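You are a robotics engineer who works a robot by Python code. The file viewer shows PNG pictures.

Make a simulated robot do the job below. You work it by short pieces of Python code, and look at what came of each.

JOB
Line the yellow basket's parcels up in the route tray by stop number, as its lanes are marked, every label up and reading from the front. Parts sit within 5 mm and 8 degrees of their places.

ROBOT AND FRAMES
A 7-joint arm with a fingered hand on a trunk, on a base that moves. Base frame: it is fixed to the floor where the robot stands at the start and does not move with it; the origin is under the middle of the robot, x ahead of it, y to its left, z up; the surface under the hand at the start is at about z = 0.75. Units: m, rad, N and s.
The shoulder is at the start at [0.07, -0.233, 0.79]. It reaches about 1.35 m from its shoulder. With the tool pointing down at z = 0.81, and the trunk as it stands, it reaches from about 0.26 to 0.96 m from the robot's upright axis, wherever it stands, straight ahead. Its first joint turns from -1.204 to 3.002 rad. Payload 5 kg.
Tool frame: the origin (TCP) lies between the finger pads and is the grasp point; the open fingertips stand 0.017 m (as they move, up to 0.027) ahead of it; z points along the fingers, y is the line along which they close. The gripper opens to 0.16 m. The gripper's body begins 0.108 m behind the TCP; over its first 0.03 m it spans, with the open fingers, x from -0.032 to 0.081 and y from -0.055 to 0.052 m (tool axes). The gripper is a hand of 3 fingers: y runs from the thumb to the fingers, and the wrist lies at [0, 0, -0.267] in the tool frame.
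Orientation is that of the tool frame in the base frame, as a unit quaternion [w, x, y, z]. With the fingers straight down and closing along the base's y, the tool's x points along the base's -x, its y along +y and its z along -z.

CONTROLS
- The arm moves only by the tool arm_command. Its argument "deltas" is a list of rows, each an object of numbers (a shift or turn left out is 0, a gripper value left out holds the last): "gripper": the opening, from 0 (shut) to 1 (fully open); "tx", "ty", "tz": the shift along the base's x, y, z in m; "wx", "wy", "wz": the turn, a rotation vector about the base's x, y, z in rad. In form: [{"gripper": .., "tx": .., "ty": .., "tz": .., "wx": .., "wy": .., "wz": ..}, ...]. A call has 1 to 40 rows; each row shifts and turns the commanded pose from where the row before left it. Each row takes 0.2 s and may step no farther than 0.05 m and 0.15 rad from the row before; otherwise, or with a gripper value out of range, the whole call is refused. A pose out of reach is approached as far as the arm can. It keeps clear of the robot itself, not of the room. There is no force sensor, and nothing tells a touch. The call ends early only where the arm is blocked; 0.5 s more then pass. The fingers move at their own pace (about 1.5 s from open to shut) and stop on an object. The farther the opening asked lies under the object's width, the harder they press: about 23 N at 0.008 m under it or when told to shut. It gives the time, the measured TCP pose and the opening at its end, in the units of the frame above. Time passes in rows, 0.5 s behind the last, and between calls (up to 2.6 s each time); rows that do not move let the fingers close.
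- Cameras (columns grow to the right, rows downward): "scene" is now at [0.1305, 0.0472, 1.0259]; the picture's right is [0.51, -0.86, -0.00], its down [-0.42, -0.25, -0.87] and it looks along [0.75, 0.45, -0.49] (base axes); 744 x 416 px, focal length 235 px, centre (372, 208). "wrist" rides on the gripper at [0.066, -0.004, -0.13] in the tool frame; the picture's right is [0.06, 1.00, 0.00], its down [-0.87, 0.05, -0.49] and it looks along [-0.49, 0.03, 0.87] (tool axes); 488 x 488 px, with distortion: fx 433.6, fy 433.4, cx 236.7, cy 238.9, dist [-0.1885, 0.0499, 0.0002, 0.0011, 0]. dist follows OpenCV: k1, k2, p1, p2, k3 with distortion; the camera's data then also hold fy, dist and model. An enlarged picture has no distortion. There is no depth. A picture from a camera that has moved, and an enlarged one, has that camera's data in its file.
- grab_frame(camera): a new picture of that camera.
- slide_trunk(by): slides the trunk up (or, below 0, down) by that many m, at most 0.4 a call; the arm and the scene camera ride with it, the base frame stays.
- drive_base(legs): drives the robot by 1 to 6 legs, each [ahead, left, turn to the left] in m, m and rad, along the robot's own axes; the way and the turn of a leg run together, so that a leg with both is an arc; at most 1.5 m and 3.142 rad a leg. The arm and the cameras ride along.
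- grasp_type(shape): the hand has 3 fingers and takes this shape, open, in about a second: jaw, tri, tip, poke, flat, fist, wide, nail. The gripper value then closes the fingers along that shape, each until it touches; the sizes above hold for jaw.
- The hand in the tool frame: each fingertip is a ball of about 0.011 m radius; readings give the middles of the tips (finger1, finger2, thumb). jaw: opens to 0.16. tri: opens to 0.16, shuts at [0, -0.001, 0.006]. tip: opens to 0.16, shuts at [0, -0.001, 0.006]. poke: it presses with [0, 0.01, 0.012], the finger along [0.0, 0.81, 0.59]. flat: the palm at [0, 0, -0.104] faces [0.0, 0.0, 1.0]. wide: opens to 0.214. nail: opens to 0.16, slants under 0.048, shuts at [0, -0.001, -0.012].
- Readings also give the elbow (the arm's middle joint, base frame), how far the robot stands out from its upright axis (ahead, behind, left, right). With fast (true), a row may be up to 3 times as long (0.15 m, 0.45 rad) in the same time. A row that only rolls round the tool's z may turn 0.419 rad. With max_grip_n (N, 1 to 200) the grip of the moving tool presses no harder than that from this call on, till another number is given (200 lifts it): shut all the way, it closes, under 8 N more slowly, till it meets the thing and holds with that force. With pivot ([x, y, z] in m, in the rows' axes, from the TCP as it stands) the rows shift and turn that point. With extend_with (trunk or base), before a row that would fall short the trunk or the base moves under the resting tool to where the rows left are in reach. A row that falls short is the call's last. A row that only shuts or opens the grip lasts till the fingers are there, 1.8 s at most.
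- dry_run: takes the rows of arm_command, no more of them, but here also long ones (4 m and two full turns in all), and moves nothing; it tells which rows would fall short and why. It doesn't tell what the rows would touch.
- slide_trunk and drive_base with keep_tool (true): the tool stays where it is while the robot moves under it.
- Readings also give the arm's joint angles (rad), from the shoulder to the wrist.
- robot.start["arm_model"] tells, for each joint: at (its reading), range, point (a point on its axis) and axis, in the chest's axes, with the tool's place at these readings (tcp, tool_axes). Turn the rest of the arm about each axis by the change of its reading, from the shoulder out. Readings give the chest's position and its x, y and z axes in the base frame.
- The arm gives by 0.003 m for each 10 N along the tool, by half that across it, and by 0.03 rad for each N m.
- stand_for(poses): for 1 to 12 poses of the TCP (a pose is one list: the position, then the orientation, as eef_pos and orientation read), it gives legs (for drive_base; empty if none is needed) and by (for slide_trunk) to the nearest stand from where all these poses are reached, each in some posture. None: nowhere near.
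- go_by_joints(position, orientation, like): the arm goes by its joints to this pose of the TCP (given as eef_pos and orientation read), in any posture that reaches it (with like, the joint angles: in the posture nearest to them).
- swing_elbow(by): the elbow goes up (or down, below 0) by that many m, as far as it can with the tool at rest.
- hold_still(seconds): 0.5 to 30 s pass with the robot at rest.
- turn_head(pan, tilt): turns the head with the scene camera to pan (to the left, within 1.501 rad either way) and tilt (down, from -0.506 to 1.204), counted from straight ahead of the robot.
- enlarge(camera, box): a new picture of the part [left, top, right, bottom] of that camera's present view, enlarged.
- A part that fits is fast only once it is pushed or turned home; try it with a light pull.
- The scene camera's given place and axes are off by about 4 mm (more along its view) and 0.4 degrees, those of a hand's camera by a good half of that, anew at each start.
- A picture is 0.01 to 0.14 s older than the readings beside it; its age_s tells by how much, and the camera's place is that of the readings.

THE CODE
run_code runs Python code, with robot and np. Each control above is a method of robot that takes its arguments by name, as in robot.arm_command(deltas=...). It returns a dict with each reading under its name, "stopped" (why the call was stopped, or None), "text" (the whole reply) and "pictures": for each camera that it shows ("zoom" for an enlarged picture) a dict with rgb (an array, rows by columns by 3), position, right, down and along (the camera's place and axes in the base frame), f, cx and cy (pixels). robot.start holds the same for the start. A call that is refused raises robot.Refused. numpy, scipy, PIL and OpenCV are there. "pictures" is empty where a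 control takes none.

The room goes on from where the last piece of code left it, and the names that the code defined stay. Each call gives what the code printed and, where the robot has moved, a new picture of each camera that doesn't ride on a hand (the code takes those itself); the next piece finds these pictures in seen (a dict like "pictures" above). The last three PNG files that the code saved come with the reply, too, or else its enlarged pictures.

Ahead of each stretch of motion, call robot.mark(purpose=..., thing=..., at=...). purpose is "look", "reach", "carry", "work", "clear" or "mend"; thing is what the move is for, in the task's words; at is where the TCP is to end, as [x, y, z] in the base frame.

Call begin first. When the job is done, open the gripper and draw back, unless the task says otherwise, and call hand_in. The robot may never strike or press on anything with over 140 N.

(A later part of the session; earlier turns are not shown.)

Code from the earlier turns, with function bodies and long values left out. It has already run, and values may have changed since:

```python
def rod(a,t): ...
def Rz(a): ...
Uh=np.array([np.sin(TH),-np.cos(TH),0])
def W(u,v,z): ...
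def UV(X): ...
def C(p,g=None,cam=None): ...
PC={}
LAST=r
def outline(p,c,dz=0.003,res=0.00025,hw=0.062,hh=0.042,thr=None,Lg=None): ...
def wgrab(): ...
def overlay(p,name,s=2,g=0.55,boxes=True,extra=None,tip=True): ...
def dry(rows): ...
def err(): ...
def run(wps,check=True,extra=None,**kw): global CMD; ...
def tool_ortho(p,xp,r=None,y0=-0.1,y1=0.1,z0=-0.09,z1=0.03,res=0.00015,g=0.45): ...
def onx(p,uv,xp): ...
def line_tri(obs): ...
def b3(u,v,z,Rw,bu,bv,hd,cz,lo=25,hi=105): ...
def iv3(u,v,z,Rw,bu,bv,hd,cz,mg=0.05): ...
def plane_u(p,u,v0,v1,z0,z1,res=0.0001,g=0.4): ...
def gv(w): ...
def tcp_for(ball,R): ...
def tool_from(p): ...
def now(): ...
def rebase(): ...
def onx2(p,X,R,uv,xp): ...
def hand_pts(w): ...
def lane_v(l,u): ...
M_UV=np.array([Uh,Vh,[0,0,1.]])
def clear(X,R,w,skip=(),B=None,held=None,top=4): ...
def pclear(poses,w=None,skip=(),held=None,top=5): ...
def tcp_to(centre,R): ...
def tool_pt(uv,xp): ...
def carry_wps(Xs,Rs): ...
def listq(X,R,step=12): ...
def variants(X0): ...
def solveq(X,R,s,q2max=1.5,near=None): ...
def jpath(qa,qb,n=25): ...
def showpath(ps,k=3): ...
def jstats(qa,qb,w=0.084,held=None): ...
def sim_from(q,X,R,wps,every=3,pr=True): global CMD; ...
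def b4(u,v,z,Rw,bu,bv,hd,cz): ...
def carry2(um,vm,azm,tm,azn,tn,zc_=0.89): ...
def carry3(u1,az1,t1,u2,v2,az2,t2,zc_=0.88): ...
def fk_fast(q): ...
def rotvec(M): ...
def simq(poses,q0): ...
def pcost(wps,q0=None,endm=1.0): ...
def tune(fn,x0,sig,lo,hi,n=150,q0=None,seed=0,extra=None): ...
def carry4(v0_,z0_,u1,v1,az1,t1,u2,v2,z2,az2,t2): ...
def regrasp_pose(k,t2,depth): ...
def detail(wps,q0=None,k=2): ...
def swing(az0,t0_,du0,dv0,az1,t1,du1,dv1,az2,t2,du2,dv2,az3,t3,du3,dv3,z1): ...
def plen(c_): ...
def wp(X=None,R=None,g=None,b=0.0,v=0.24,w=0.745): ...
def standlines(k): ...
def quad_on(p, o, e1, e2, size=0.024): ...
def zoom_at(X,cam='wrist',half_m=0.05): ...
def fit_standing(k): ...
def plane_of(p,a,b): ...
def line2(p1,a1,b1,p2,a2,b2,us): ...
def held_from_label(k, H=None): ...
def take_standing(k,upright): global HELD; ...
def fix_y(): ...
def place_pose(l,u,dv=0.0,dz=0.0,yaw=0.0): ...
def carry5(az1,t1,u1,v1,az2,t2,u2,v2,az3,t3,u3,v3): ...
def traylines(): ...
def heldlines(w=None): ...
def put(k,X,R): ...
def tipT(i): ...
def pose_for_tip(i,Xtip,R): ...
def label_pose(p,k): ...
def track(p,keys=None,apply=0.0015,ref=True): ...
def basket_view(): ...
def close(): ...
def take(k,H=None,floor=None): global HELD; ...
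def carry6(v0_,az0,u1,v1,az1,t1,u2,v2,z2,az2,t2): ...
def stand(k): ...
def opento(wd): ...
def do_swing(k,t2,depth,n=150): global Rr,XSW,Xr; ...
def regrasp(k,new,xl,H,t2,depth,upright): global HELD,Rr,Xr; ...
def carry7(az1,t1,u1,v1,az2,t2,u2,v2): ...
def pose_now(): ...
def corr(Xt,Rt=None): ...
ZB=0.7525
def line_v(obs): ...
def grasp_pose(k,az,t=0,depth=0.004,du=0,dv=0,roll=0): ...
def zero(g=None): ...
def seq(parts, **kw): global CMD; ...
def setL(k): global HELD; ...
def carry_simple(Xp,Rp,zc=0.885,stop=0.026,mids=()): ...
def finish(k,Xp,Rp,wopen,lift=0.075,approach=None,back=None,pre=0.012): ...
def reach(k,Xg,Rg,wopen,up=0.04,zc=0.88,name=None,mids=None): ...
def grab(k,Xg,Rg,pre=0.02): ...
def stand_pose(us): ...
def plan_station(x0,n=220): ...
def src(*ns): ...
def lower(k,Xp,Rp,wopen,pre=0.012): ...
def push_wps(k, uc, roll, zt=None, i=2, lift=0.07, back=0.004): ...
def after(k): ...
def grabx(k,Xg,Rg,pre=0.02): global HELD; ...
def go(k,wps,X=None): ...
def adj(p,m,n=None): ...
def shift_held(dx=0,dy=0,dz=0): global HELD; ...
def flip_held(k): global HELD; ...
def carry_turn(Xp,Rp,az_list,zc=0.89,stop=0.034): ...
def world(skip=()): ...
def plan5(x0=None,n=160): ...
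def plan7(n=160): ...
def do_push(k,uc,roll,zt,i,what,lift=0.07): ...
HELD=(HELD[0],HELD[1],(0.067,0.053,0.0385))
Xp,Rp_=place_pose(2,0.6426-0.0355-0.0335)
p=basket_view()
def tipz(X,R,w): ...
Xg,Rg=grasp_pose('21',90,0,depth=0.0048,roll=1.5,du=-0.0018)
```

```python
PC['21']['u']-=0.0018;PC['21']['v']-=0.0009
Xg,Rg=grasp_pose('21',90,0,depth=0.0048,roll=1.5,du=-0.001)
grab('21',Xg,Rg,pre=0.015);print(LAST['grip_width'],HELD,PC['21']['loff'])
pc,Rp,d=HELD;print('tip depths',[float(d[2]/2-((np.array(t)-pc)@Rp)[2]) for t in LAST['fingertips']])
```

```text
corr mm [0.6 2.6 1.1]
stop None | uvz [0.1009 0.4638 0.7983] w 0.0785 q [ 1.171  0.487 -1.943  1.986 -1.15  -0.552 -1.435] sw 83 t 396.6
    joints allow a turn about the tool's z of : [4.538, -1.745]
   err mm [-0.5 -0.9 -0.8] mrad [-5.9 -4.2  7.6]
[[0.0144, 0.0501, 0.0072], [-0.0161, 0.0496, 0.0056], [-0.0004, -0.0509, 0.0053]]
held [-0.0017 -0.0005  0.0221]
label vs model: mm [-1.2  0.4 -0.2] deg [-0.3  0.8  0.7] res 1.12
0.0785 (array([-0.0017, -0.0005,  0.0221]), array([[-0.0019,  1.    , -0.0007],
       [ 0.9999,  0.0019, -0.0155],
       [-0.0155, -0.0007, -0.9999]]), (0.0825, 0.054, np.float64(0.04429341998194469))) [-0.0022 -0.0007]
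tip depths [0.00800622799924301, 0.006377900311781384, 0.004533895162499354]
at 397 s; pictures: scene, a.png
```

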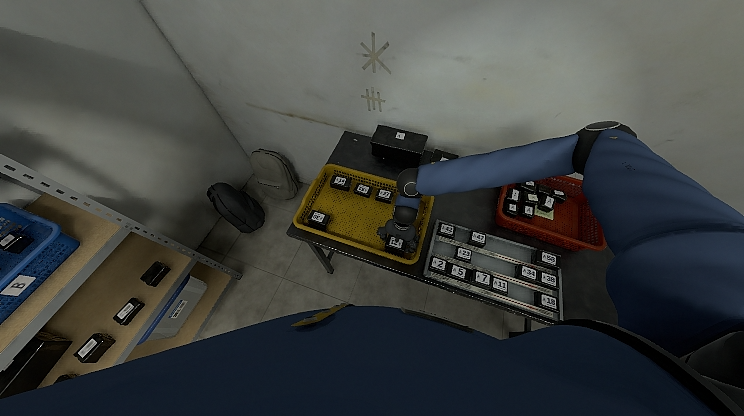

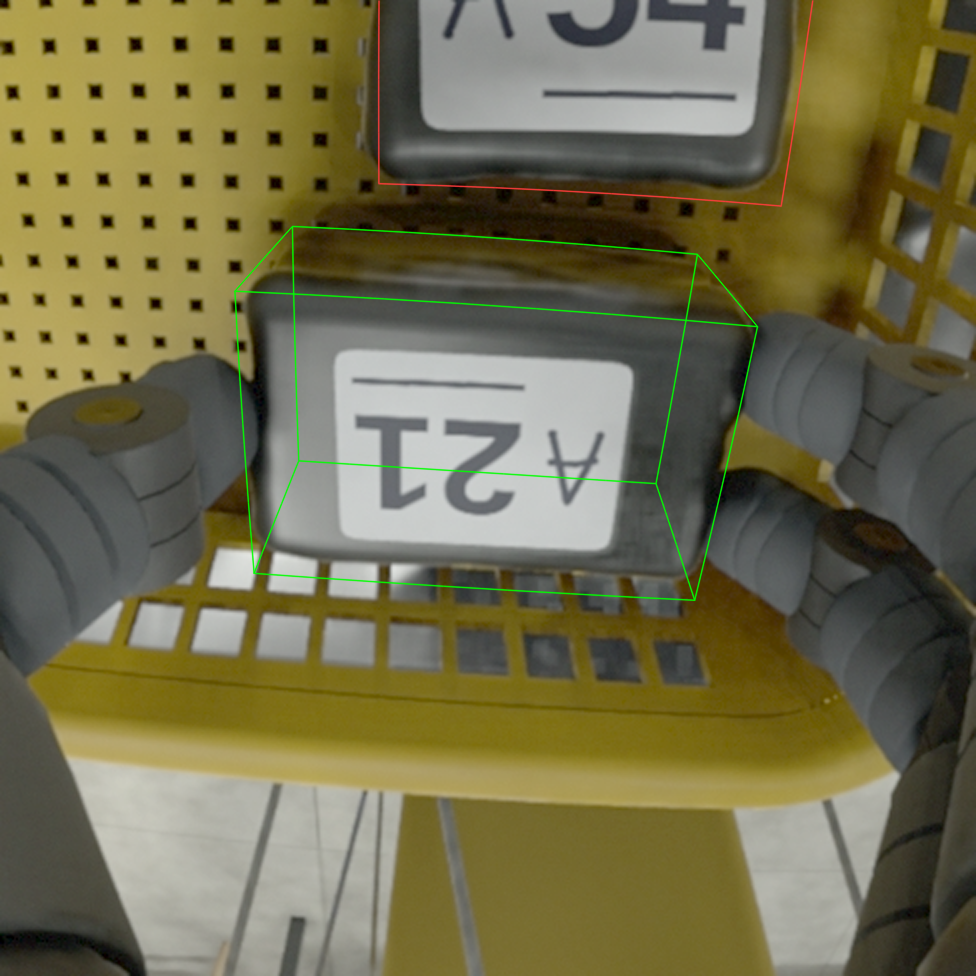

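```python
shift_held(dy=0.0012);HELD=(HELD[0],HELD[1]@rod([0,1,0],np.radians(0.6)),(0.0825,0.053,HELD[2][2]));PC['21']['loff']=np.array([-0.0015,-0.0007])
flip_held('21')
Xp,Rp_=place_pose(2,0.2922,dz=0.0006);print(UV(Rp_.T),clear(Xp,Rp_,0.088,held=HELD,top=7))
w=go('21',carry_turn(Xp,Rp_,[0],zc=0.888,stop=0.036));print(LAST['grip_width'])
```

```text
[[ 0.0064 -1.     -0.0007]
 [-1.     -0.0064 -0.005 ]
 [ 0.005   0.0007 -1.    ]] [(-1.1, '23', 'th'), (0.6, 'trayfloor', 'held'), (3.0, 'sidewall', 'held'), (3.5, 'rail2', 'held'), (3.5, 'rail3', 'held'), (9.8, 'table', 'held'), (11.2, 'hR', 'f2m')]
(np.float64(2.8176919697248892), 28, np.float64(0.14353873688794128), np.float64(0.00025578777262778537), array([ 1.1051,  0.8937, -1.779 ,  2.1226, -1.2191, -0.5472,  1.4239])) [(8.9, '23', 'held', 24), (15.0, 'sidewall', 'held', 24), (20.2, 'hR', 'held', 17), (24.5, '2', 'held', 24), (25.4, 'rail2', 'held', 24)]
stop None | uvz [0.2906 0.5074 0.8382] w 0.0788 q [ 1.147  0.885 -1.845  2.124 -1.175 -0.546  1.419] sw 78 t 402.7
    joints allow a turn about the tool's z of : [1.571, -4.538]
   err mm [-1.  -2.5 -2.9] mrad [ 2.6  8.  10.5]
   settled err mm [-0.2 -2.7 -2.8] mrad [-0.5  6.   8.6]
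label vs model: mm [ 1.5  1.  -0.8] deg [-0.3  1.1  1.2] res 0.18
held centre [0.2918 0.5078 0.8161]
0.0788
at 403 s; pictures: scene, a.png
```

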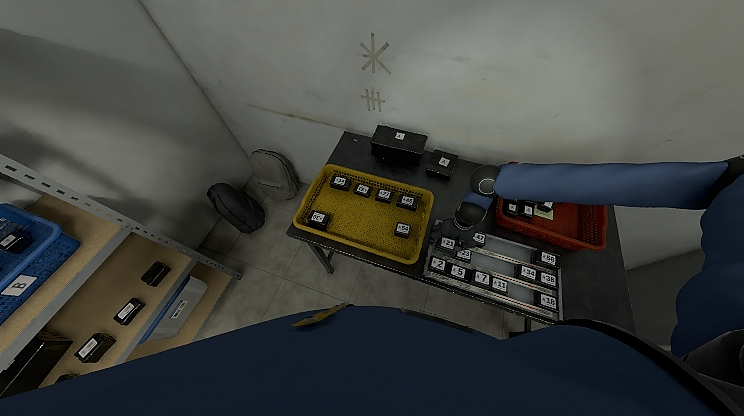

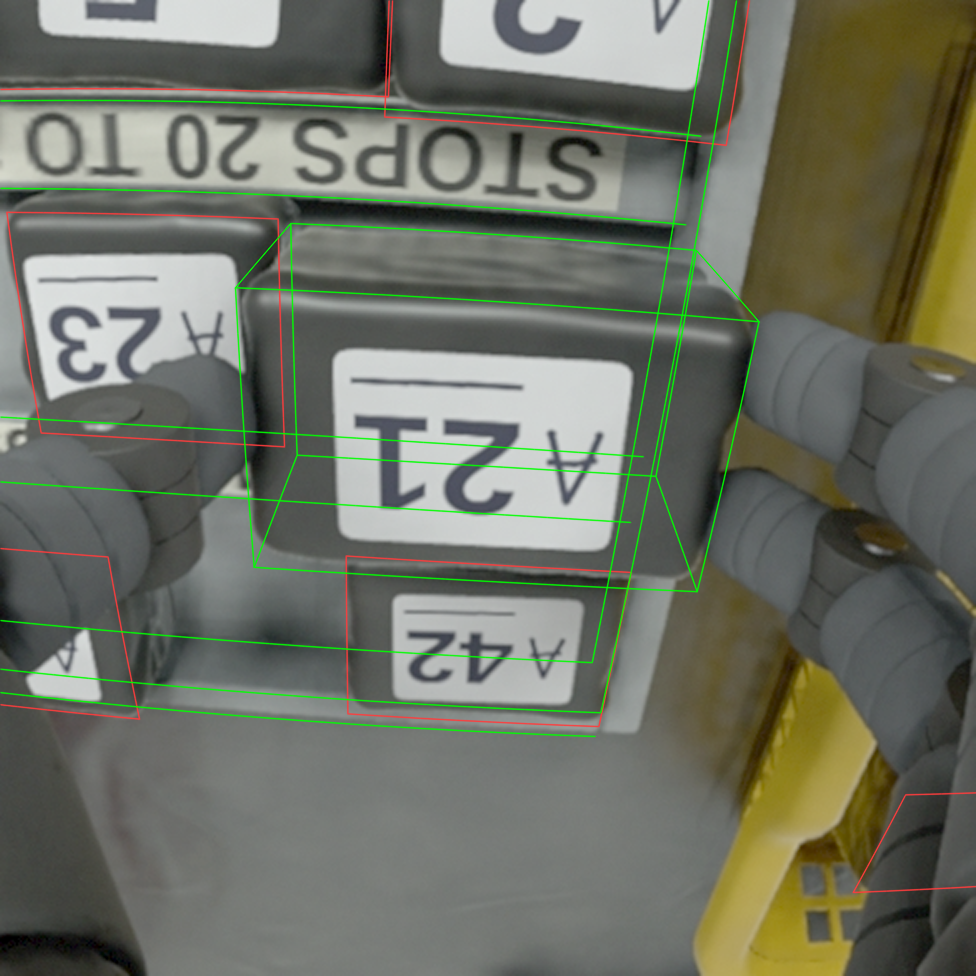

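```python
HELD=(HELD[0],HELD[1]@rod([0,1,0],np.radians(1.1)),HELD[2])
Xp,Rp_=place_pose(2,0.2910,dz=0.0004);print(UV(Rp_.T),clear(Xp,Rp_,0.088,held=HELD,top=4))
finish('21',Xp,Rp_,0.089,lift=0.07,approach=0.0016*Uh)
p=C(wgrab(),cam='w');print(track(p,['23','42'],apply=None,ref=False))
```

```text
[[ 0.0064 -1.     -0.0007]
 [-0.9997 -0.0064 -0.0242]
 [ 0.0242  0.0008 -0.9997]] [(-0.3, '23', 'th'), (0.4, 'trayfloor', 'held'), (1.8, 'sidewall', 'held'), (3.5, 'rail2', 'held')]
   corr mm [0.4 2.6 2.8]
stop None | uvz [0.289 0.512 0.806] w 0.0788 q [ 1.107  0.852 -1.852  2.061 -1.154 -0.572  1.403] sw 77 t 403.9
    joints allow a turn about the tool's z of : [1.571, -4.538]
   err mm [-1.3 -0.5 -1.7] mrad [7.9 8.1 7.2]
[[0.0144, 0.0501, 0.0072], [-0.0161, 0.0496, 0.0056], [-0.0004, -0.0509, 0.0053]]
21 put at [0.2905 0.5119 0.7844] yaw 0.0
stop None | uvz [0.2886 0.5108 0.8748] w 0.0885 q [ 1.196  0.874 -1.827  2.173 -1.269 -0.515  1.522] sw 80 t 406.9
    joints allow a turn about the tool's z of : [1.396, -4.538]
   err mm [-1.7 -1.7 -2.9] mrad [9.  5.5 7.2]
[[0.0149, 0.0551, 0.0067], [-0.015, 0.0546, 0.0061], [0.0001, -0.057, 0.0054]]
   settled err mm [ 0.7 -2.  -2.6] mrad [6.8 7.6 6.6]
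common [ 0. -0.] {'21': ([1.9, -0.8], np.float64(0.2))}
  moved 21
21 u 0.2512..0.3337 dv 0.7 yaw 0.3
common [ 0. -0.] {'23': ([3.0, -0.4], np.float64(-0.5)), '42': ([1.7, -0.4], np.float64(0.3))}
{'23': array([ 0.003 , -0.0004, -0.0085]), '42': array([ 0.0017, -0.0004,  0.0045])}
at 407 s; pictures: scene, a.png
```

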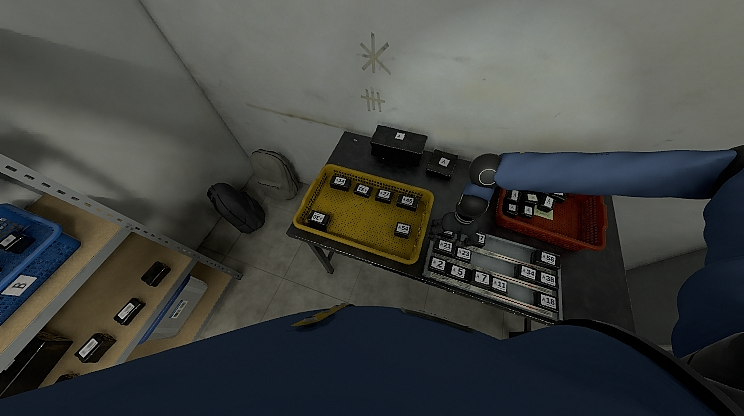

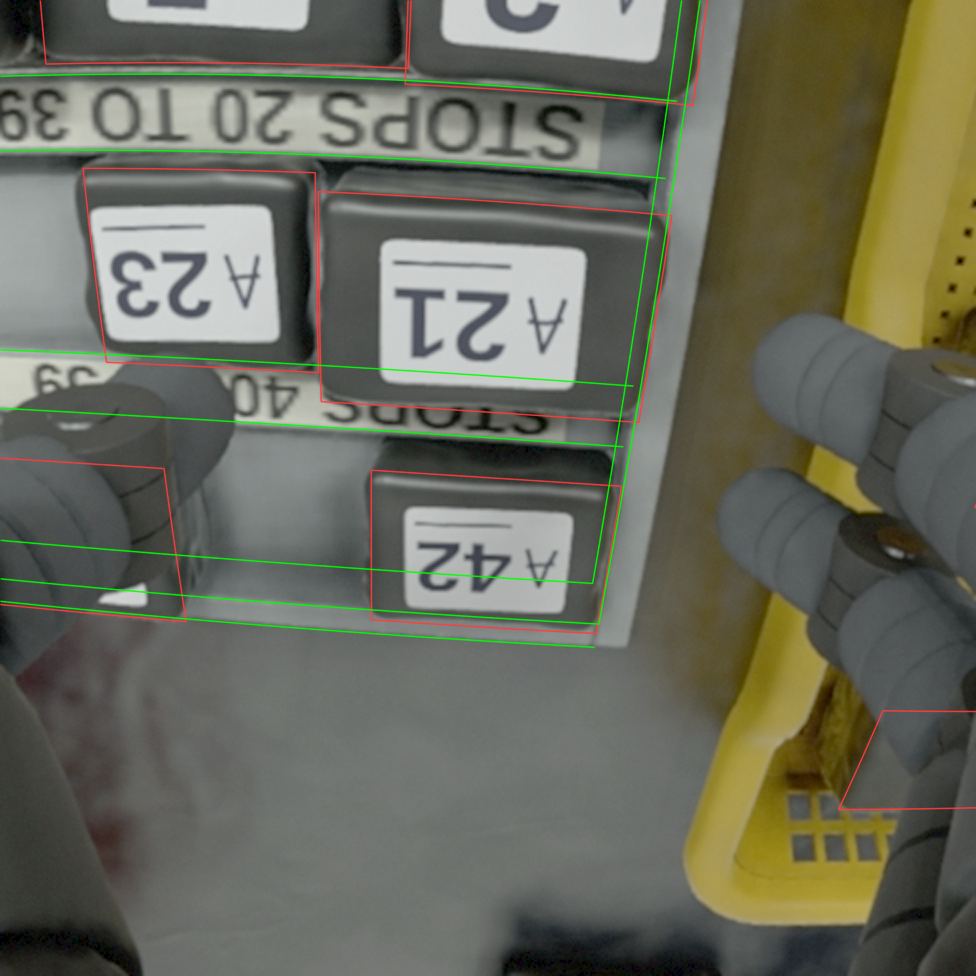

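```python
PC['21']['u']-=0.0015;PC['23']['u']+=0.0012
for dep,du,roll in [(0.006,-0.001,0),(0.006,-0.002,0),(0.006,-0.002,2),(0.0055,-0.002,1)]:
    Xg,Rg=grasp_pose('27',-90,0,depth=dep,roll=roll,du=du);print(dep,du,roll,clear(Xg,Rg,0.086,top=4),(PC['27']['z']-tipz(Xg,Rg,0.08)[:,2]))
for k in('14','45'):
  for dep,dv,roll in [(0.005,-0.002,0),(0.006,-0.003,3),(0.008,-0.003,6),(0.0065,-0.003,4)]:
    Xg,Rg=grasp_pose(k,0,0,depth=dep,roll=roll,dv=dv);print(k,dep,dv,roll,clear(Xg,Rg,0.063,top=4),(PC[k]['z']-tipz(Xg,Rg,0.05)[:,2]))
```

```text
0.006 -0.001 0 [(-2.0, '45', 'th'), (-1.6, '51', 'f2'), (3.8, '27', 'th'), (17.4, 'bfloor', 'f1')] [0.006 0.006 0.006]
0.006 -0.002 0 [(-2.6, '51', 'f2'), (-1.0, '45', 'th'), (2.8, '27', 'th'), (17.4, 'bfloor', 'f1')] [0.006 0.006 0.006]
0.006 -0.002 2 [(-3.8, '51', 'f2'), (0.0, '45', 'th'), (2.8, '27', 'th'), (15.5, 'bfloor', 'f1')] [0.0078 0.0078 0.0042]
0.0055 -0.002 1 [(-2.7, '51', 'f2'), (-0.4, '45', 'th'), (2.8, '27', 'th'), (17.0, 'bfloor', 'f1')] [0.0064 0.0064 0.0046]
14 0.005 -0.002 0 [(-1.9, 'rimB', 'th'), (1.1, 'wB', 'th'), (2.3, '14', 'th'), (24.4, 'bfloor', 'f1')] [0.005 0.005 0.005]
14 0.006 -0.003 3 [(0.5, 'rimB', 'th'), (1.2, '14', 'th'), (2.6, 'wB', 'th'), (21.2, 'bfloor', 'f1')] [0.0079 0.0079 0.0041]
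14 0.008 -0.003 6 [(1.1, '14', 'th'), (1.9, 'rimB', 'th'), (2.9, 'wB', 'th'), (17.0, 'bfloor', 'f1')] [0.0118 0.0118 0.0043]
14 0.0065 -0.003 4 [(1.0, 'rimB', 'th'), (1.2, '14', 'th'), (2.8, 'wB', 'th'), (20.0, 'bfloor', 'f1')] [0.009 0.009 0.004]
45 0.005 -0.002 0 [(-5.5, 'rimB', 'th'), (-2.6, 'wB', 'th'), (2.3, '45', 'th'), (20.5, 'bfloor', 'f1')] [0.005 0.005 0.005]
45 0.006 -0.003 3 [(-2.6, 'rimB', 'th'), (-1.1, 'wB', 'th'), (1.2, '45', 'th'), (17.3, 'bfloor', 'f1')] [0.0079 0.0079 0.0041]
45 0.008 -0.003 6 [(-0.9, 'rimB', 'th'), (-0.9, 'wB', 'th'), (1.1, '45', 'th'), (13.0, 'bfloor', 'f1')] [0.0118 0.0118 0.0043]
45 0.0065 -0.003 4 [(-2.0, 'rimB', 'th'), (-1.0, 'wB', 'th'), (1.2, '45', 'th'), (16.0, 'bfloor', 'f1')] [0.009 0.009 0.004]
at 407 s; pictures: none, as the robot has not moved
```

```python
Xg,Rg=grasp_pose('14',0,0,depth=0.0065,roll=4,dv=-0.003)
o=reach('14',Xg,Rg,0.0635,up=0.04,zc=0.878);print(LAST['fingertips'])
```

```text
(np.float64(1.5505271199430928), 15, np.float64(0.17652926541518313), np.float64(0.0002763726547084816), array([ 1.3085, -0.1117, -1.9151,  1.0703, -1.1658, -0.1553, -0.1551])) [(17.9, 'rimB', 'th', 14), (24.9, '14', 'f1', 14), (38.6, 'wB', 'th', 14), (38.9, 'hR', 'f2', 1), (51.0, 'rimR', 'f2', 1)]
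stop None | uvz [-0.2397  0.6683  0.8312] w 0.0636 q [ 1.353 -0.12  -2.004  1.1   -1.103 -0.082 -0.105] sw 75 t 410.3
    joints allow a turn about the tool's z of : [3.491, -3.316]
   err mm [-0.8 -1.4 -3.2] mrad [-11.3   2.9   4.1]
[[-0.222   0.6277  0.8229]
 [-0.2517  0.6249  0.8233]
 [-0.2429  0.7119  0.8292]]
   settled err mm [ 0.7 -0.8 -2.5] mrad [-8.7  1.8  2.1]
common [0. 0.] {'14': ([0.6, 0.9], np.float64(0.2))}
[[0.0151, 0.042, 0.0058], [-0.0147, 0.0429, 0.0054], [-0.0003, -0.0436, 0.0046]]
at 410 s; pictures: scene, a.png
```

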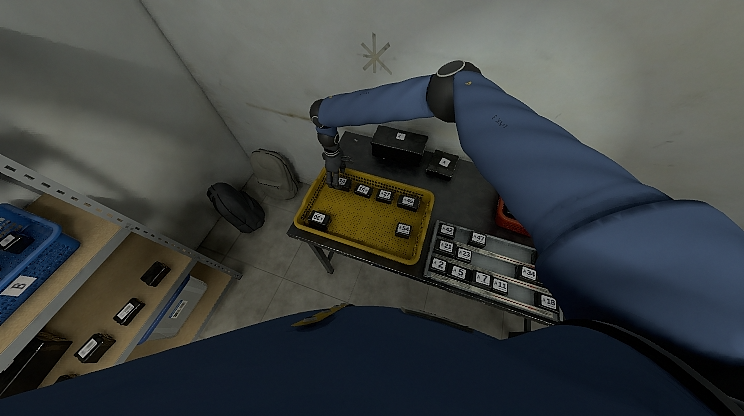

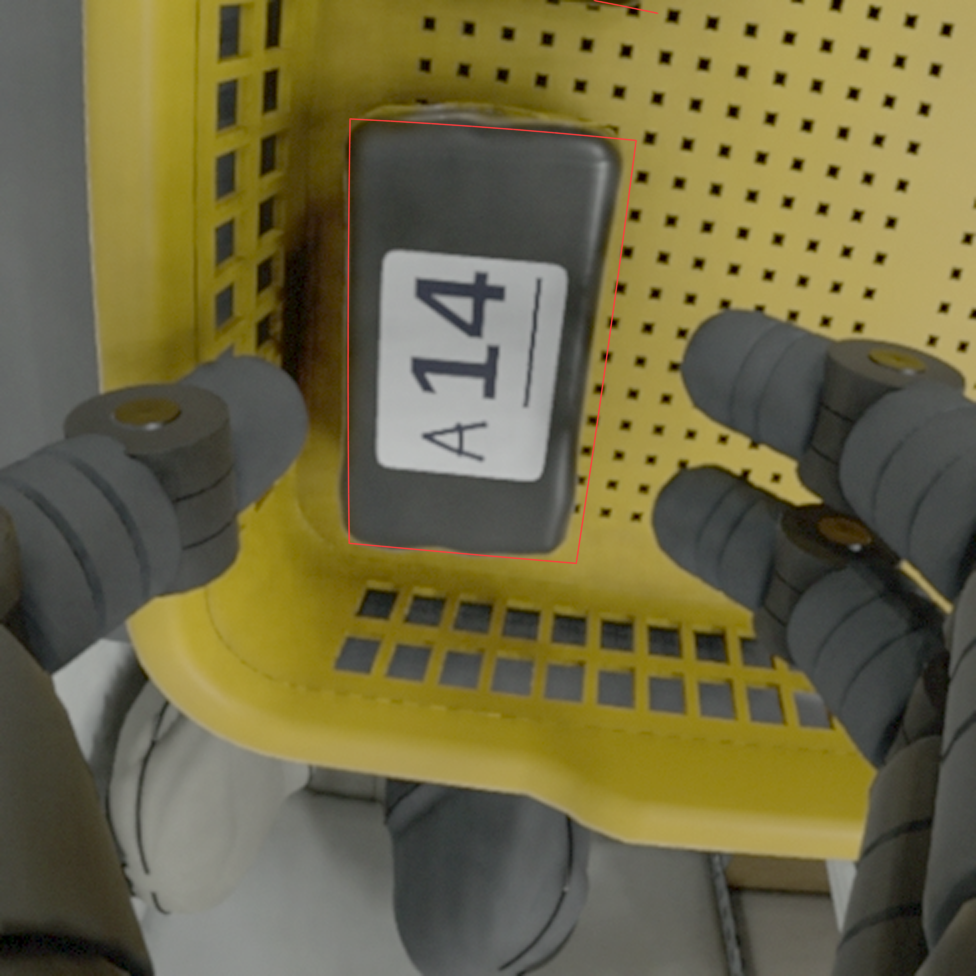

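```python
PC['14']['u']+=0.0005;PC['14']['v']+=0.0009
Xg,Rg=grasp_pose('14',0,0,depth=0.0068,roll=4,dv=-0.0035)
x=grabx('14',Xg,Rg,pre=0.015);print(LAST['grip_width'],HELD)
def depths():
    pc,Rp,d=HELD;print('tip depths mm',[round(1000*float(d[2]/2-((np.array(t)-pc)@Rp)[2]),1) for t in LAST['fingertips']])
depths()
```

```text
corr mm [-0.4  0.9  2.6]
stop None | uvz [-0.2414  0.6701  0.7947] w 0.0515 q [ 1.306 -0.143 -2.03   1.033 -1.066 -0.099 -0.136] sw 74 t 412.6
    joints allow a turn about the tool's z of : [4.014, -3.142]
   err mm [-2.6 -0.9 -2. ] mrad [-5.5  5.5  5. ]
[[0.0145, 0.0359, 0.0066], [-0.0152, 0.0356, 0.0053], [0.0003, -0.0357, 0.0039]]
held [0.0017 0.     0.0211]
label vs model: mm [-3.6 -0.3  0.3] deg [-1.   1.3 -1.1] res 0.21
loff [-0.0016  0.0007] -0.8535927701991491
0.0515 (array([0.0017, 0.    , 0.0211]), array([[ 1.    ,  0.0013, -0.001 ],
       [ 0.0013, -0.9993, -0.0366],
       [-0.0011,  0.0366, -0.9993]]), (0.096, 0.053, np.float64(0.042444092957889756)))
tip depths mm [8.0, 6.7, 2.7]
at 413 s; pictures: scene, a.png
```

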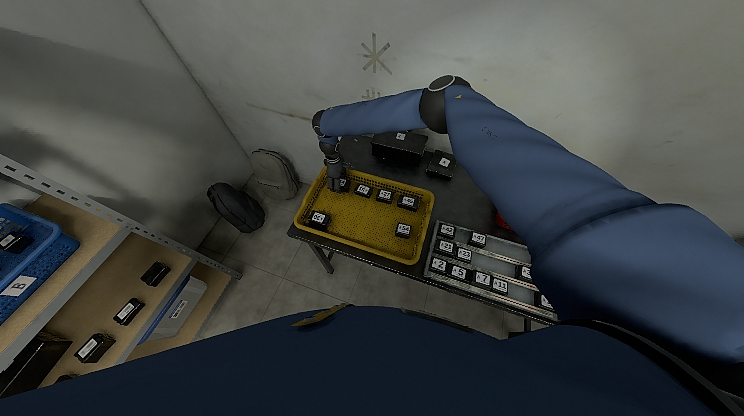

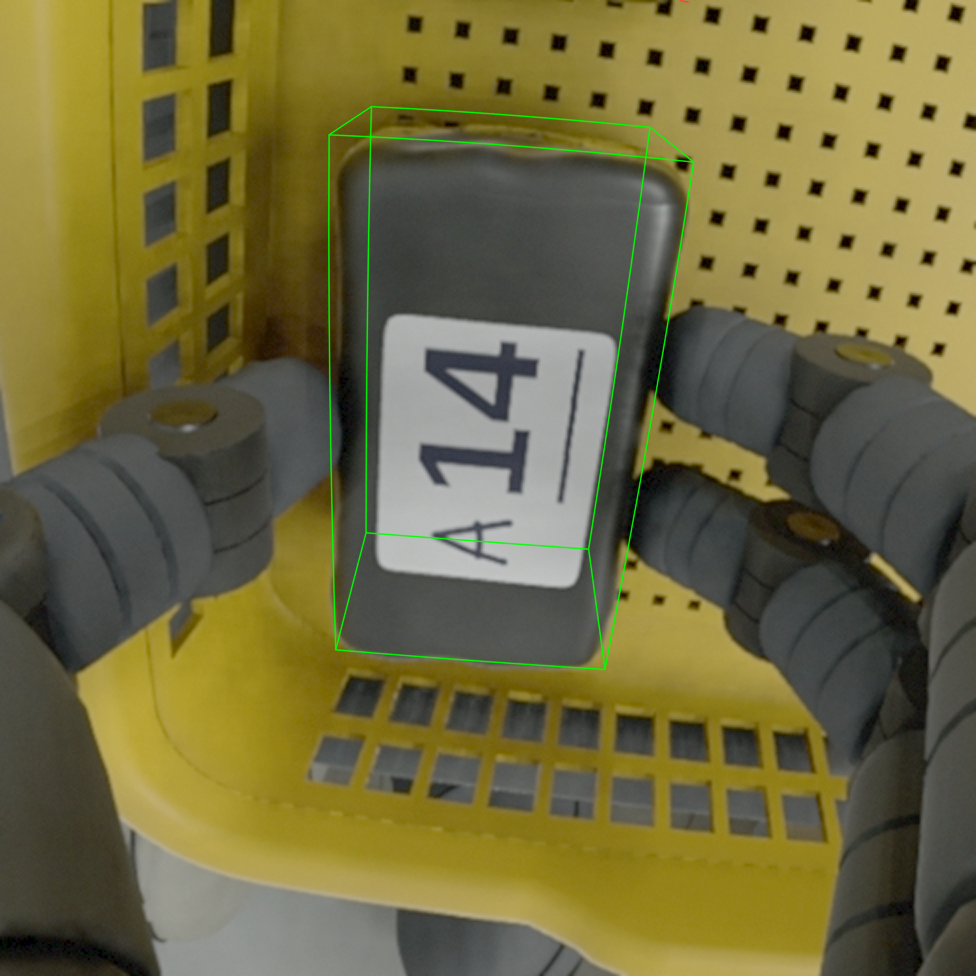

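```python
def take(k,H=None,floor=None):
    global HELD
    c=PC[k];w,X,R=pose_now();H=H or c.get('H') or c['z']-(floor or ZB)
    Rp=Rz(c['yaw'])@M_UV.T;pc=R.T@(W(c['u'],c['v'],c['z']-H/2)-X);Rr=R.T@Rp
    ax=0 if abs(Rr[1,0])>0.7 else 1;a=Rr[:,ax]*np.sign(Rr[1,ax]);Rr=rod([0,0,1],np.arctan2(a[0],a[1])*0.7)@Rr
    HELD=(pc,Rr,(c['L'],0.053,H));c['held']=True;c['H']=H
    f=np.array(LAST['fingertips']);m=((f[0]+f[1])/2+f[2])/2;e=Rr[:,ax];HELD[0][:]=pc+e*((m-pc)@e);print('held',HELD[0]);return w
PC['14']['held']=False;w=take('14');shift_held(dx=-0.0017);print(HELD);held_from_label('14');depths()
Xp,Rp_=place_pose(1,0.5938);print(clear(Xp,Rp_,0.06,held=HELD,top=7))
w=go('14',carry_simple(Xp,Rp_,zc=0.893,stop=0.04));print(LAST['grip_width'])
```

```text
held [0.0017 0.0012 0.0207]
(array([0.    , 0.0012, 0.0207]), array([[ 1.    ,  0.0008, -0.0011],
       [ 0.0007, -0.9973, -0.0731],
       [-0.0011,  0.0731, -0.9973]]), (0.096, 0.053, np.float64(0.042444092957889756)))
label vs model: mm [-1.9  0.1 -0.1] deg [ 0.8  1.2 -0.9] res 0.21
tip depths mm [9.7, 8.4, 1.8]
[(0.0, 'trayfloor', 'held'), (0.2, '34', 'th'), (3.5, 'rail1', 'held'), (3.5, 'rail2', 'held'), (5.4, '18', 'held'), (6.0, '11', 'held'), (9.2, 'table', 'held')]
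(np.float64(2.520179988964555), 25, np.float64(0.14574084693590517), np.float64(0.00026112263576595217), array([ 1.402 ,  1.5298, -2.3513,  2.2053, -0.6602, -0.5572, -0.8982])) [(9.0, '11', 'held', 21), (14.0, '18', 'held', 21), (26.7, '34', 'held', 21), (27.2, 'hR', 'held', 10), (28.7, 'rail1', 'held', 21)]
stop None | uvz [0.5929 0.4314 0.8403] w 0.0508 q [ 1.166  1.524 -2.093  2.21  -0.703 -0.559 -0.874] sw 50 t 418.7
    joints allow a turn about the tool's z of : [3.84, -2.094]
   err mm [-0.9 -0.1 -1.8] mrad [-8.5  0.1  3.6]
   settled err mm [-0.4 -1.  -2.6] mrad [-8.1  1.6  2.2]
label vs model: mm [-1.7 -0.1  0. ] deg [ 1.5  0.8 -1. ] res 0.16
held centre [0.5933 0.4306 0.8188]
0.0508
at 419 s; pictures: scene, a.png
```

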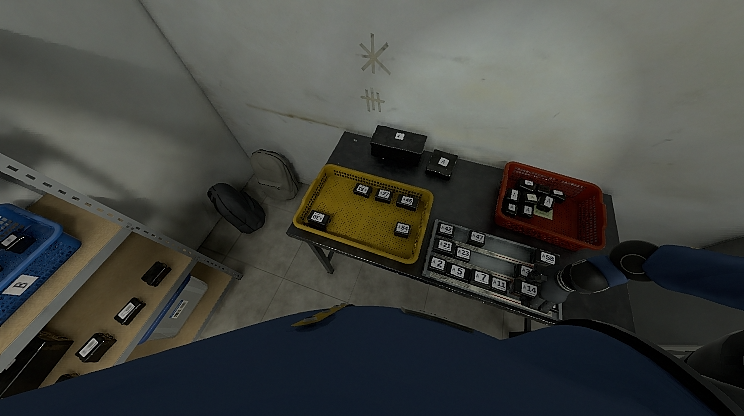

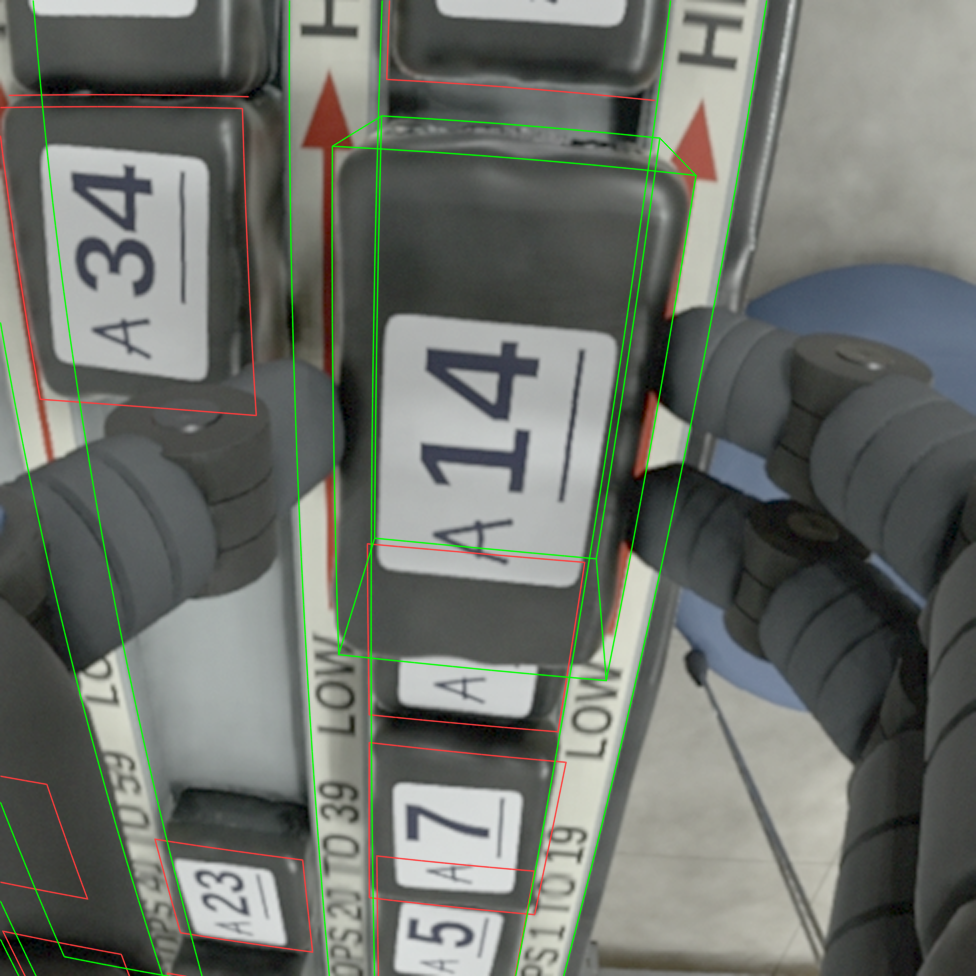

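```python
Xp,Rp_=place_pose(1,0.5938,dv=-0.0008)
finish('14',Xp,Rp_,0.059,lift=0.07)
```

```text
corr mm [0.5 0.8 2.5]
stop None | uvz [0.5931 0.431  0.8013] w 0.0508 q [ 1.105  1.473 -2.114  2.149 -0.595 -0.567 -0.916] sw 46 t 420.3
    joints allow a turn about the tool's z of : [3.84, -2.094]
   err mm [-1.2 -0.4 -3.3] mrad [-8.4  6.9  8.3]
[[0.0145, 0.0359, 0.0066], [-0.0152, 0.0356, 0.0053], [0.0003, -0.0357, 0.0039]]
14 put at [0.5931 0.4306 0.7802] yaw 0.5
stop None | uvz [0.5921 0.4316 0.8715] w 0.0588 q [ 1.161  1.574 -2.019  2.262 -0.777 -0.552 -0.853] sw 54 t 423.2
    joints allow a turn about the tool's z of : [3.84, -2.094]
   err mm [-2.2  0.1 -3.1] mrad [-8.4  6.9  8.3]
[[0.0151, 0.0396, 0.0058], [-0.0155, 0.0393, 0.0063], [0.0004, -0.0407, 0.005]]
   settled err mm [-0.8 -0.8 -3.5] mrad [-10.7   7.6   5.5]
common [ 0. -0.] {'14': ([1.8, -0.2], np.float64(0.1))}
  moved 14
14 u 0.5469..0.6429 dv -1.5 yaw 0.6
at 423 s; pictures: scene, a.png
```

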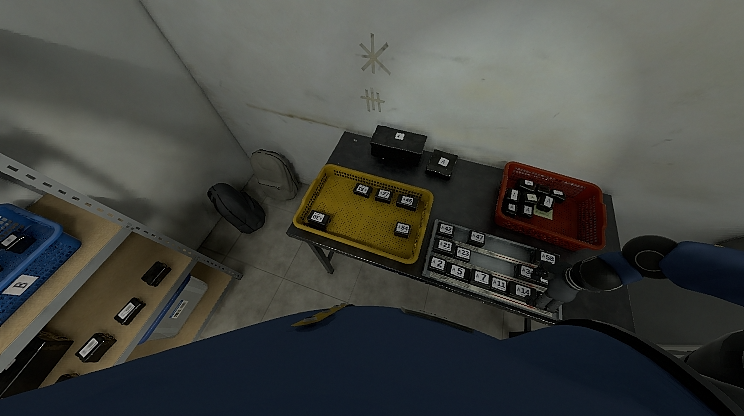

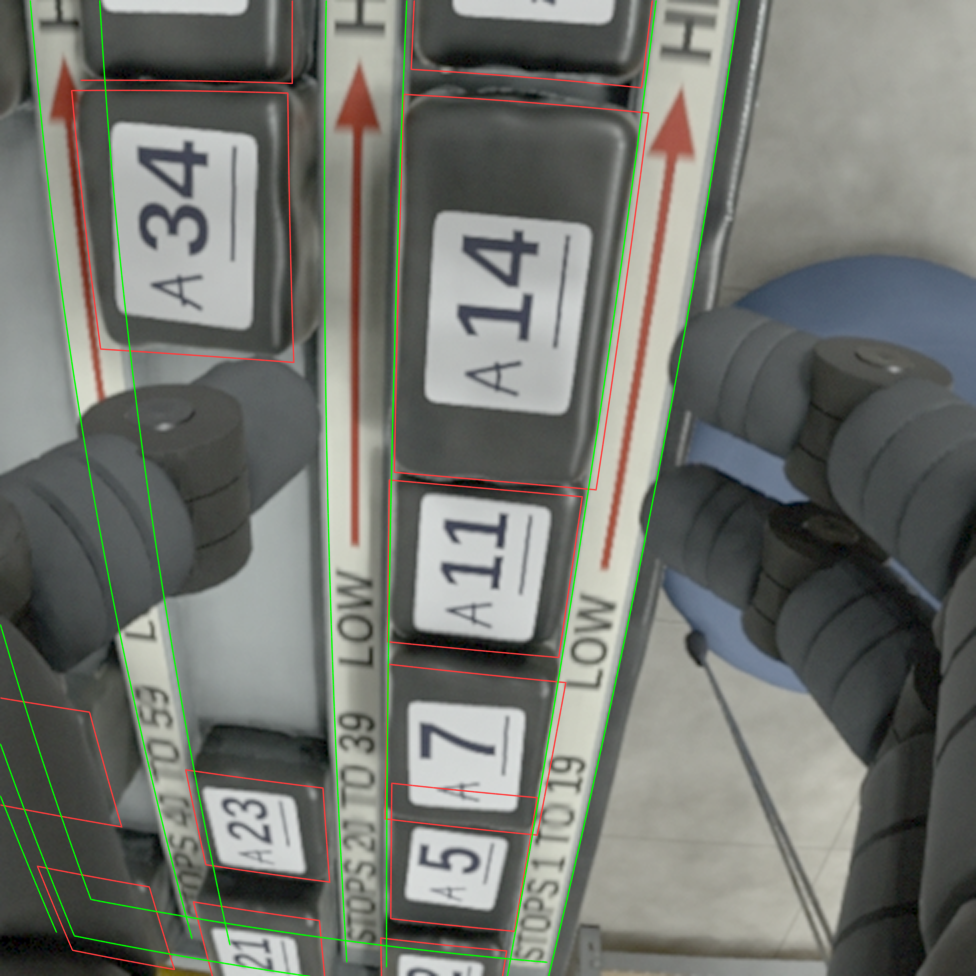

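```python
PC['14']['u']-=0.0009
for dep,du,roll in [(0.007,-0.004,0),(0.008,-0.004,3),(0.009,-0.004,4),(0.0095,-0.0045,5)]:
    Xg,Rg=grasp_pose('51',-90,0,depth=dep,roll=roll,du=du);print(dep,du,roll,clear(Xg,Rg,0.094,top=4),(PC['51']['z']-tipz(Xg,Rg,0.08)[:,2]))
```

```text
0.007 -0.004 0 [(-0.3, '27', 'th'), (1.8, '51', 'th'), (8.6, 'bfloor', 'f1'), (12.1, 'table', 'f1')] [0.007 0.007 0.007]
0.008 -0.004 3 [(1.0, '27', 'th'), (1.7, '51', 'th'), (4.5, 'bfloor', 'f1'), (8.0, 'table', 'f1')] [0.0107 0.0107 0.0053]
0.009 -0.004 4 [(1.4, '27', 'th'), (1.7, '51', 'th'), (2.5, 'bfloor', 'f1'), (6.0, 'table', 'f1')] [0.0126 0.0126 0.0055]
0.0095 -0.0045 5 [(1.0, 'bfloor', 'f1'), (1.1, '51', 'th'), (2.4, '27', 'th'), (4.5, 'table', 'f1')] [0.014  0.014  0.0051]
at 423 s; pictures: none, as the robot has not moved
```

```python
Xg,Rg=grasp_pose('51',-90,0,depth=0.0088,roll=3.5,du=-0.004)
o=reach('51',Xg,Rg,0.094,up=0.042,zc=0.878);print(LAST['fingertips'])
p=C(wgrab(),cam='w');print(track(p,['27','51'],apply=None,ref=False))
```

```text
(np.float64(2.1537951901245997), 20, np.float64(0.2446345520947484), np.float64(0.00017422658920333037), array([ 1.2124,  0.0619, -1.7438,  1.172 , -1.3191, -0.267 ,  1.4201])) [(21.4, '27', 'th', 19), (25.4, '51', 'f2', 19), (29.4, 'rimB', 'f2', 19), (32.0, 'wB', 'f2', 19), (34.2, 'hR', 'f2', 8)]
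stop None | uvz [-0.1301  0.6744  0.8177] w 0.0927 q [ 1.3    0.056 -1.908  1.23  -1.204 -0.15   1.494] sw 80 t 427.7
    joints allow a turn about the tool's z of : [1.571, -4.887]
   err mm [-0.7  0.3 -2.5] mrad [-0.1  9.8  7.6]
[[-0.1869  0.6606  0.809 ]
 [-0.1861  0.6907  0.8091]
 [-0.0709  0.6726  0.8155]]
   settled err mm [-0.3 -1.1 -3.1] mrad [-1.4  9.1  5.8]
common [-0. -0.] {'51': ([-0.2, -0.7], np.float64(0.1))}
[[0.0154, 0.0568, 0.0058], [-0.0147, 0.0568, 0.0057], [0.0002, -0.059, 0.0052]]
common [-0. -0.] {'51': ([-0.1, -0.9], np.float64(0.2))}
{'51': array([-0.0001, -0.0009,  0.0027])}
at 428 s; pictures: scene, a.png
```

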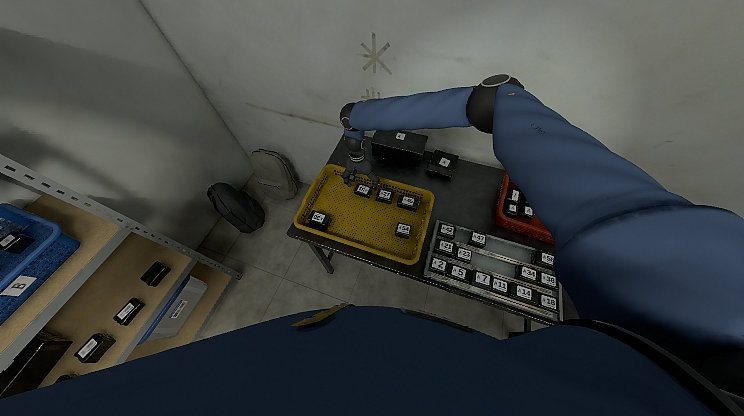

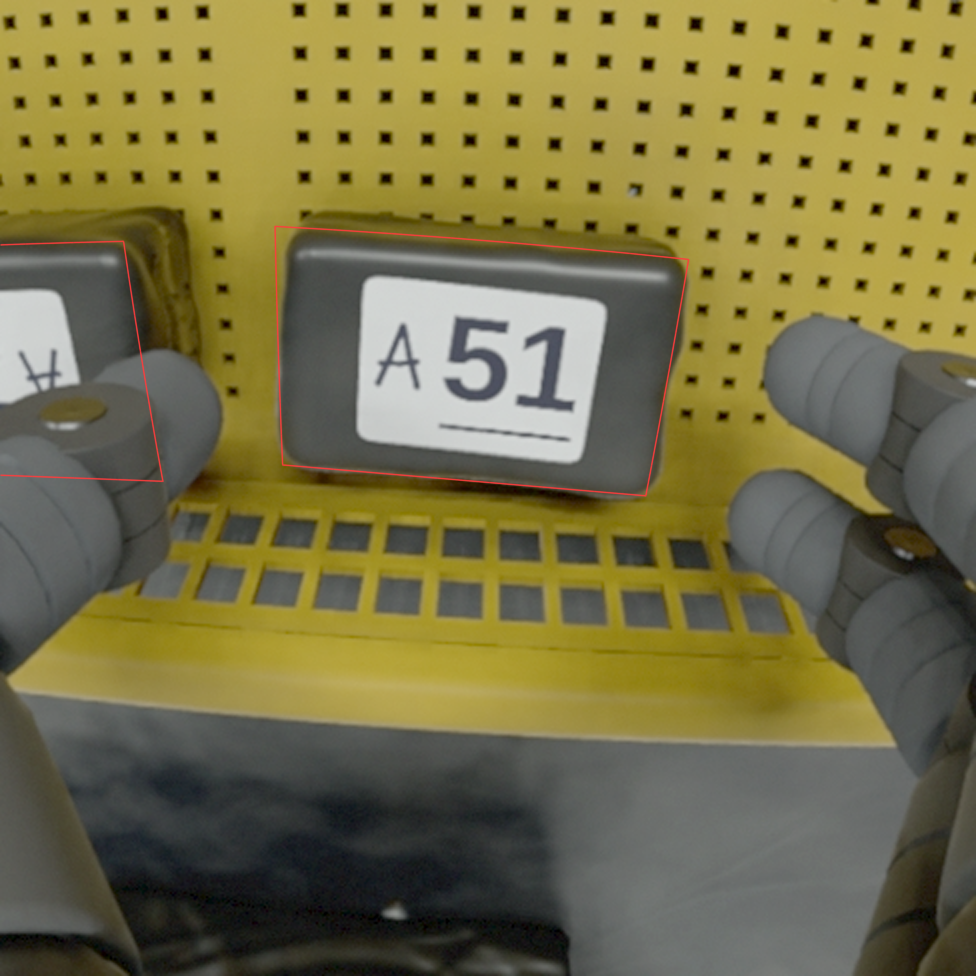

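```python
PC['51']['u']-=0.0004;PC['51']['v']-=0.0005
Xg,Rg=grasp_pose('51',-90,0,depth=0.0088,roll=3.5,du=-0.0036)
grab('51',Xg,Rg,pre=0.02);print(LAST['grip_width'],HELD,PC['51']['loff']);depths()
p=zoom_at(W(0.47,0.59,0.79),'scene',0.2);print(track(p,['42','47','58','23','21','34','38','11','7'],apply=None,ref=False))
```

```text
corr mm [0.4 0.8 3. ]
stop None | uvz [-0.1304  0.6742  0.7777] w 0.077 q [ 1.267  0.024 -1.944  1.159 -1.171 -0.147  1.473] sw 79 t 430.1
    joints allow a turn about the tool's z of : [1.745, -4.712]
   err mm [-1.5 -0.2 -3.5] mrad [1.1 3.2 3.3]
[[0.0147, 0.0489, 0.0057], [-0.0148, 0.0503, 0.006], [-0.0004, -0.0503, 0.0051]]
held [-0.0005  0.0001  0.0116]
label vs model: mm [-0.1  1.1 -0. ] deg [-0.2  0.4 -1.4] res 0.17
0.077 (array([-0.0005,  0.0001,  0.0116]), array([[-0.0006, -1.    , -0.0012],
       [-0.9977,  0.0007, -0.0676],
       [ 0.0676,  0.0011, -0.9977]]), (0.081, 0.053, np.float64(0.0285777445557297))) [-0.0012  0.0007]
tip depths mm [11.7, 12.1, 4.4]
common [ 0. -0.] {'42': ([0.3, -0.1], np.float64(0.2)), '47': ([1.0, 1.6], np.float64(-0.0)), '23': ([0.6, -0.1], np.float64(-0.1)), '21': ([0.5, -0.1], np.float64(-0.0)), '34': ([1.8, -0.6], np.float64(-0.3)), '11': ([1.0, -0.3], np.float64(0.4)), '7': ([0.5, -0.5], np.float64(0.0))}
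{'42': array([ 0.0003, -0.0001,  0.0028]), '47': array([ 0.001 ,  0.0016, -0.0003]), '23': array([ 0.0006, -0.0001, -0.0011]), '21': array([ 0.0005, -0.0001, -0.0007]), '34': array([ 0.0018, -0.0006, -0.0051]), '11': array([ 0.001 , -0.0003,  0.0075]), '7': array([ 0.0005, -0.0005,  0.0008])}
at 430 s; pictures: scene, a.png
```

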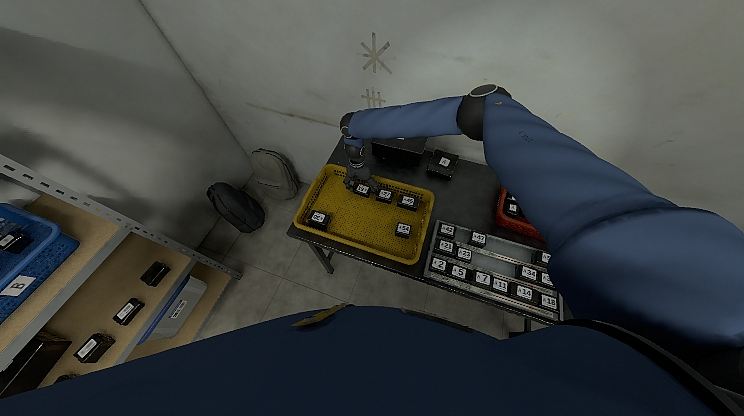

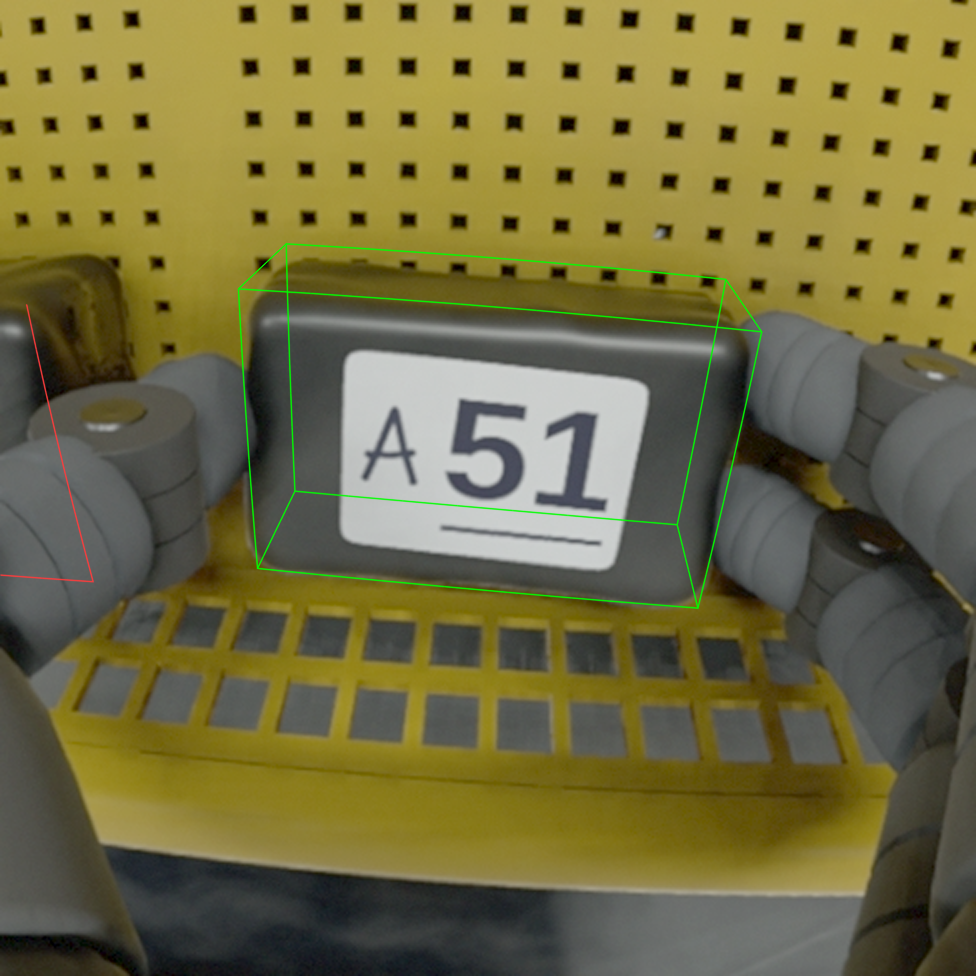

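```python
PC['47']['v']+=0.0015;PC['34']['u']+=0.001
shift_held(dy=0.0008);PC['51']['loff']=np.array([-0.0004,0.0003]);flip_held('51')
Xp,Rp_=place_pose(3,0.524);print(UV(Rp_.T),clear(Xp,Rp_,0.088,held=HELD,top=8))
w=go('51',carry_turn(Xp,Rp_,[0],zc=0.88,stop=0.034));print(LAST['grip_width'])
```

```text
[[-0.0039  1.     -0.0012]
 [ 0.9977  0.0038 -0.0676]
 [-0.0676 -0.0015 -0.9977]] [(0.0, 'trayfloor', 'held'), (2.7, 'backwall', 'f1'), (3.5, 'rail3', 'held'), (9.2, 'table', 'held'), (12.1, '47', 'th'), (22.8, '34', 'f2'), (27.4, '58', 'f2m'), (46.3, 'red', 'cam')]
(np.float64(4.367095412251384), 29, np.float64(0.2137218347758818), np.float64(0.00021146565268624043), array([ 1.6528,  1.1553, -2.5564,  1.9467, -0.6312, -0.2226, -2.243 ])) [(12.8, 'backwall', 'held', 25), (22.8, 'rail3', 'held', 25), (24.7, '47', 'th', 25), (29.0, '34', 'held', 25), (32.9, 'hR', 'held', 12)]
stop None | uvz [0.5252 0.5906 0.817 ] w 0.077 q [ 1.361  1.243 -2.147  1.934 -0.808 -0.274 -2.3  ] sw 58 t 436.3
    joints allow a turn about the tool's z of : [5.411, -0.698]
   err mm [ 0.5 -2.3 -3. ] mrad [-8.8 -7.5  5.2]
   settled err mm [-0.8 -2.2 -2.4] mrad [-8.  -5.6  0.4]
label vs model: mm [ 0.2 -0.7  1.6] deg [-8.4  1.3 -1.6] res 1.53
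held centre [0.5233 0.5892 0.8061]
0.077
at 436 s; pictures: scene, a.png
```

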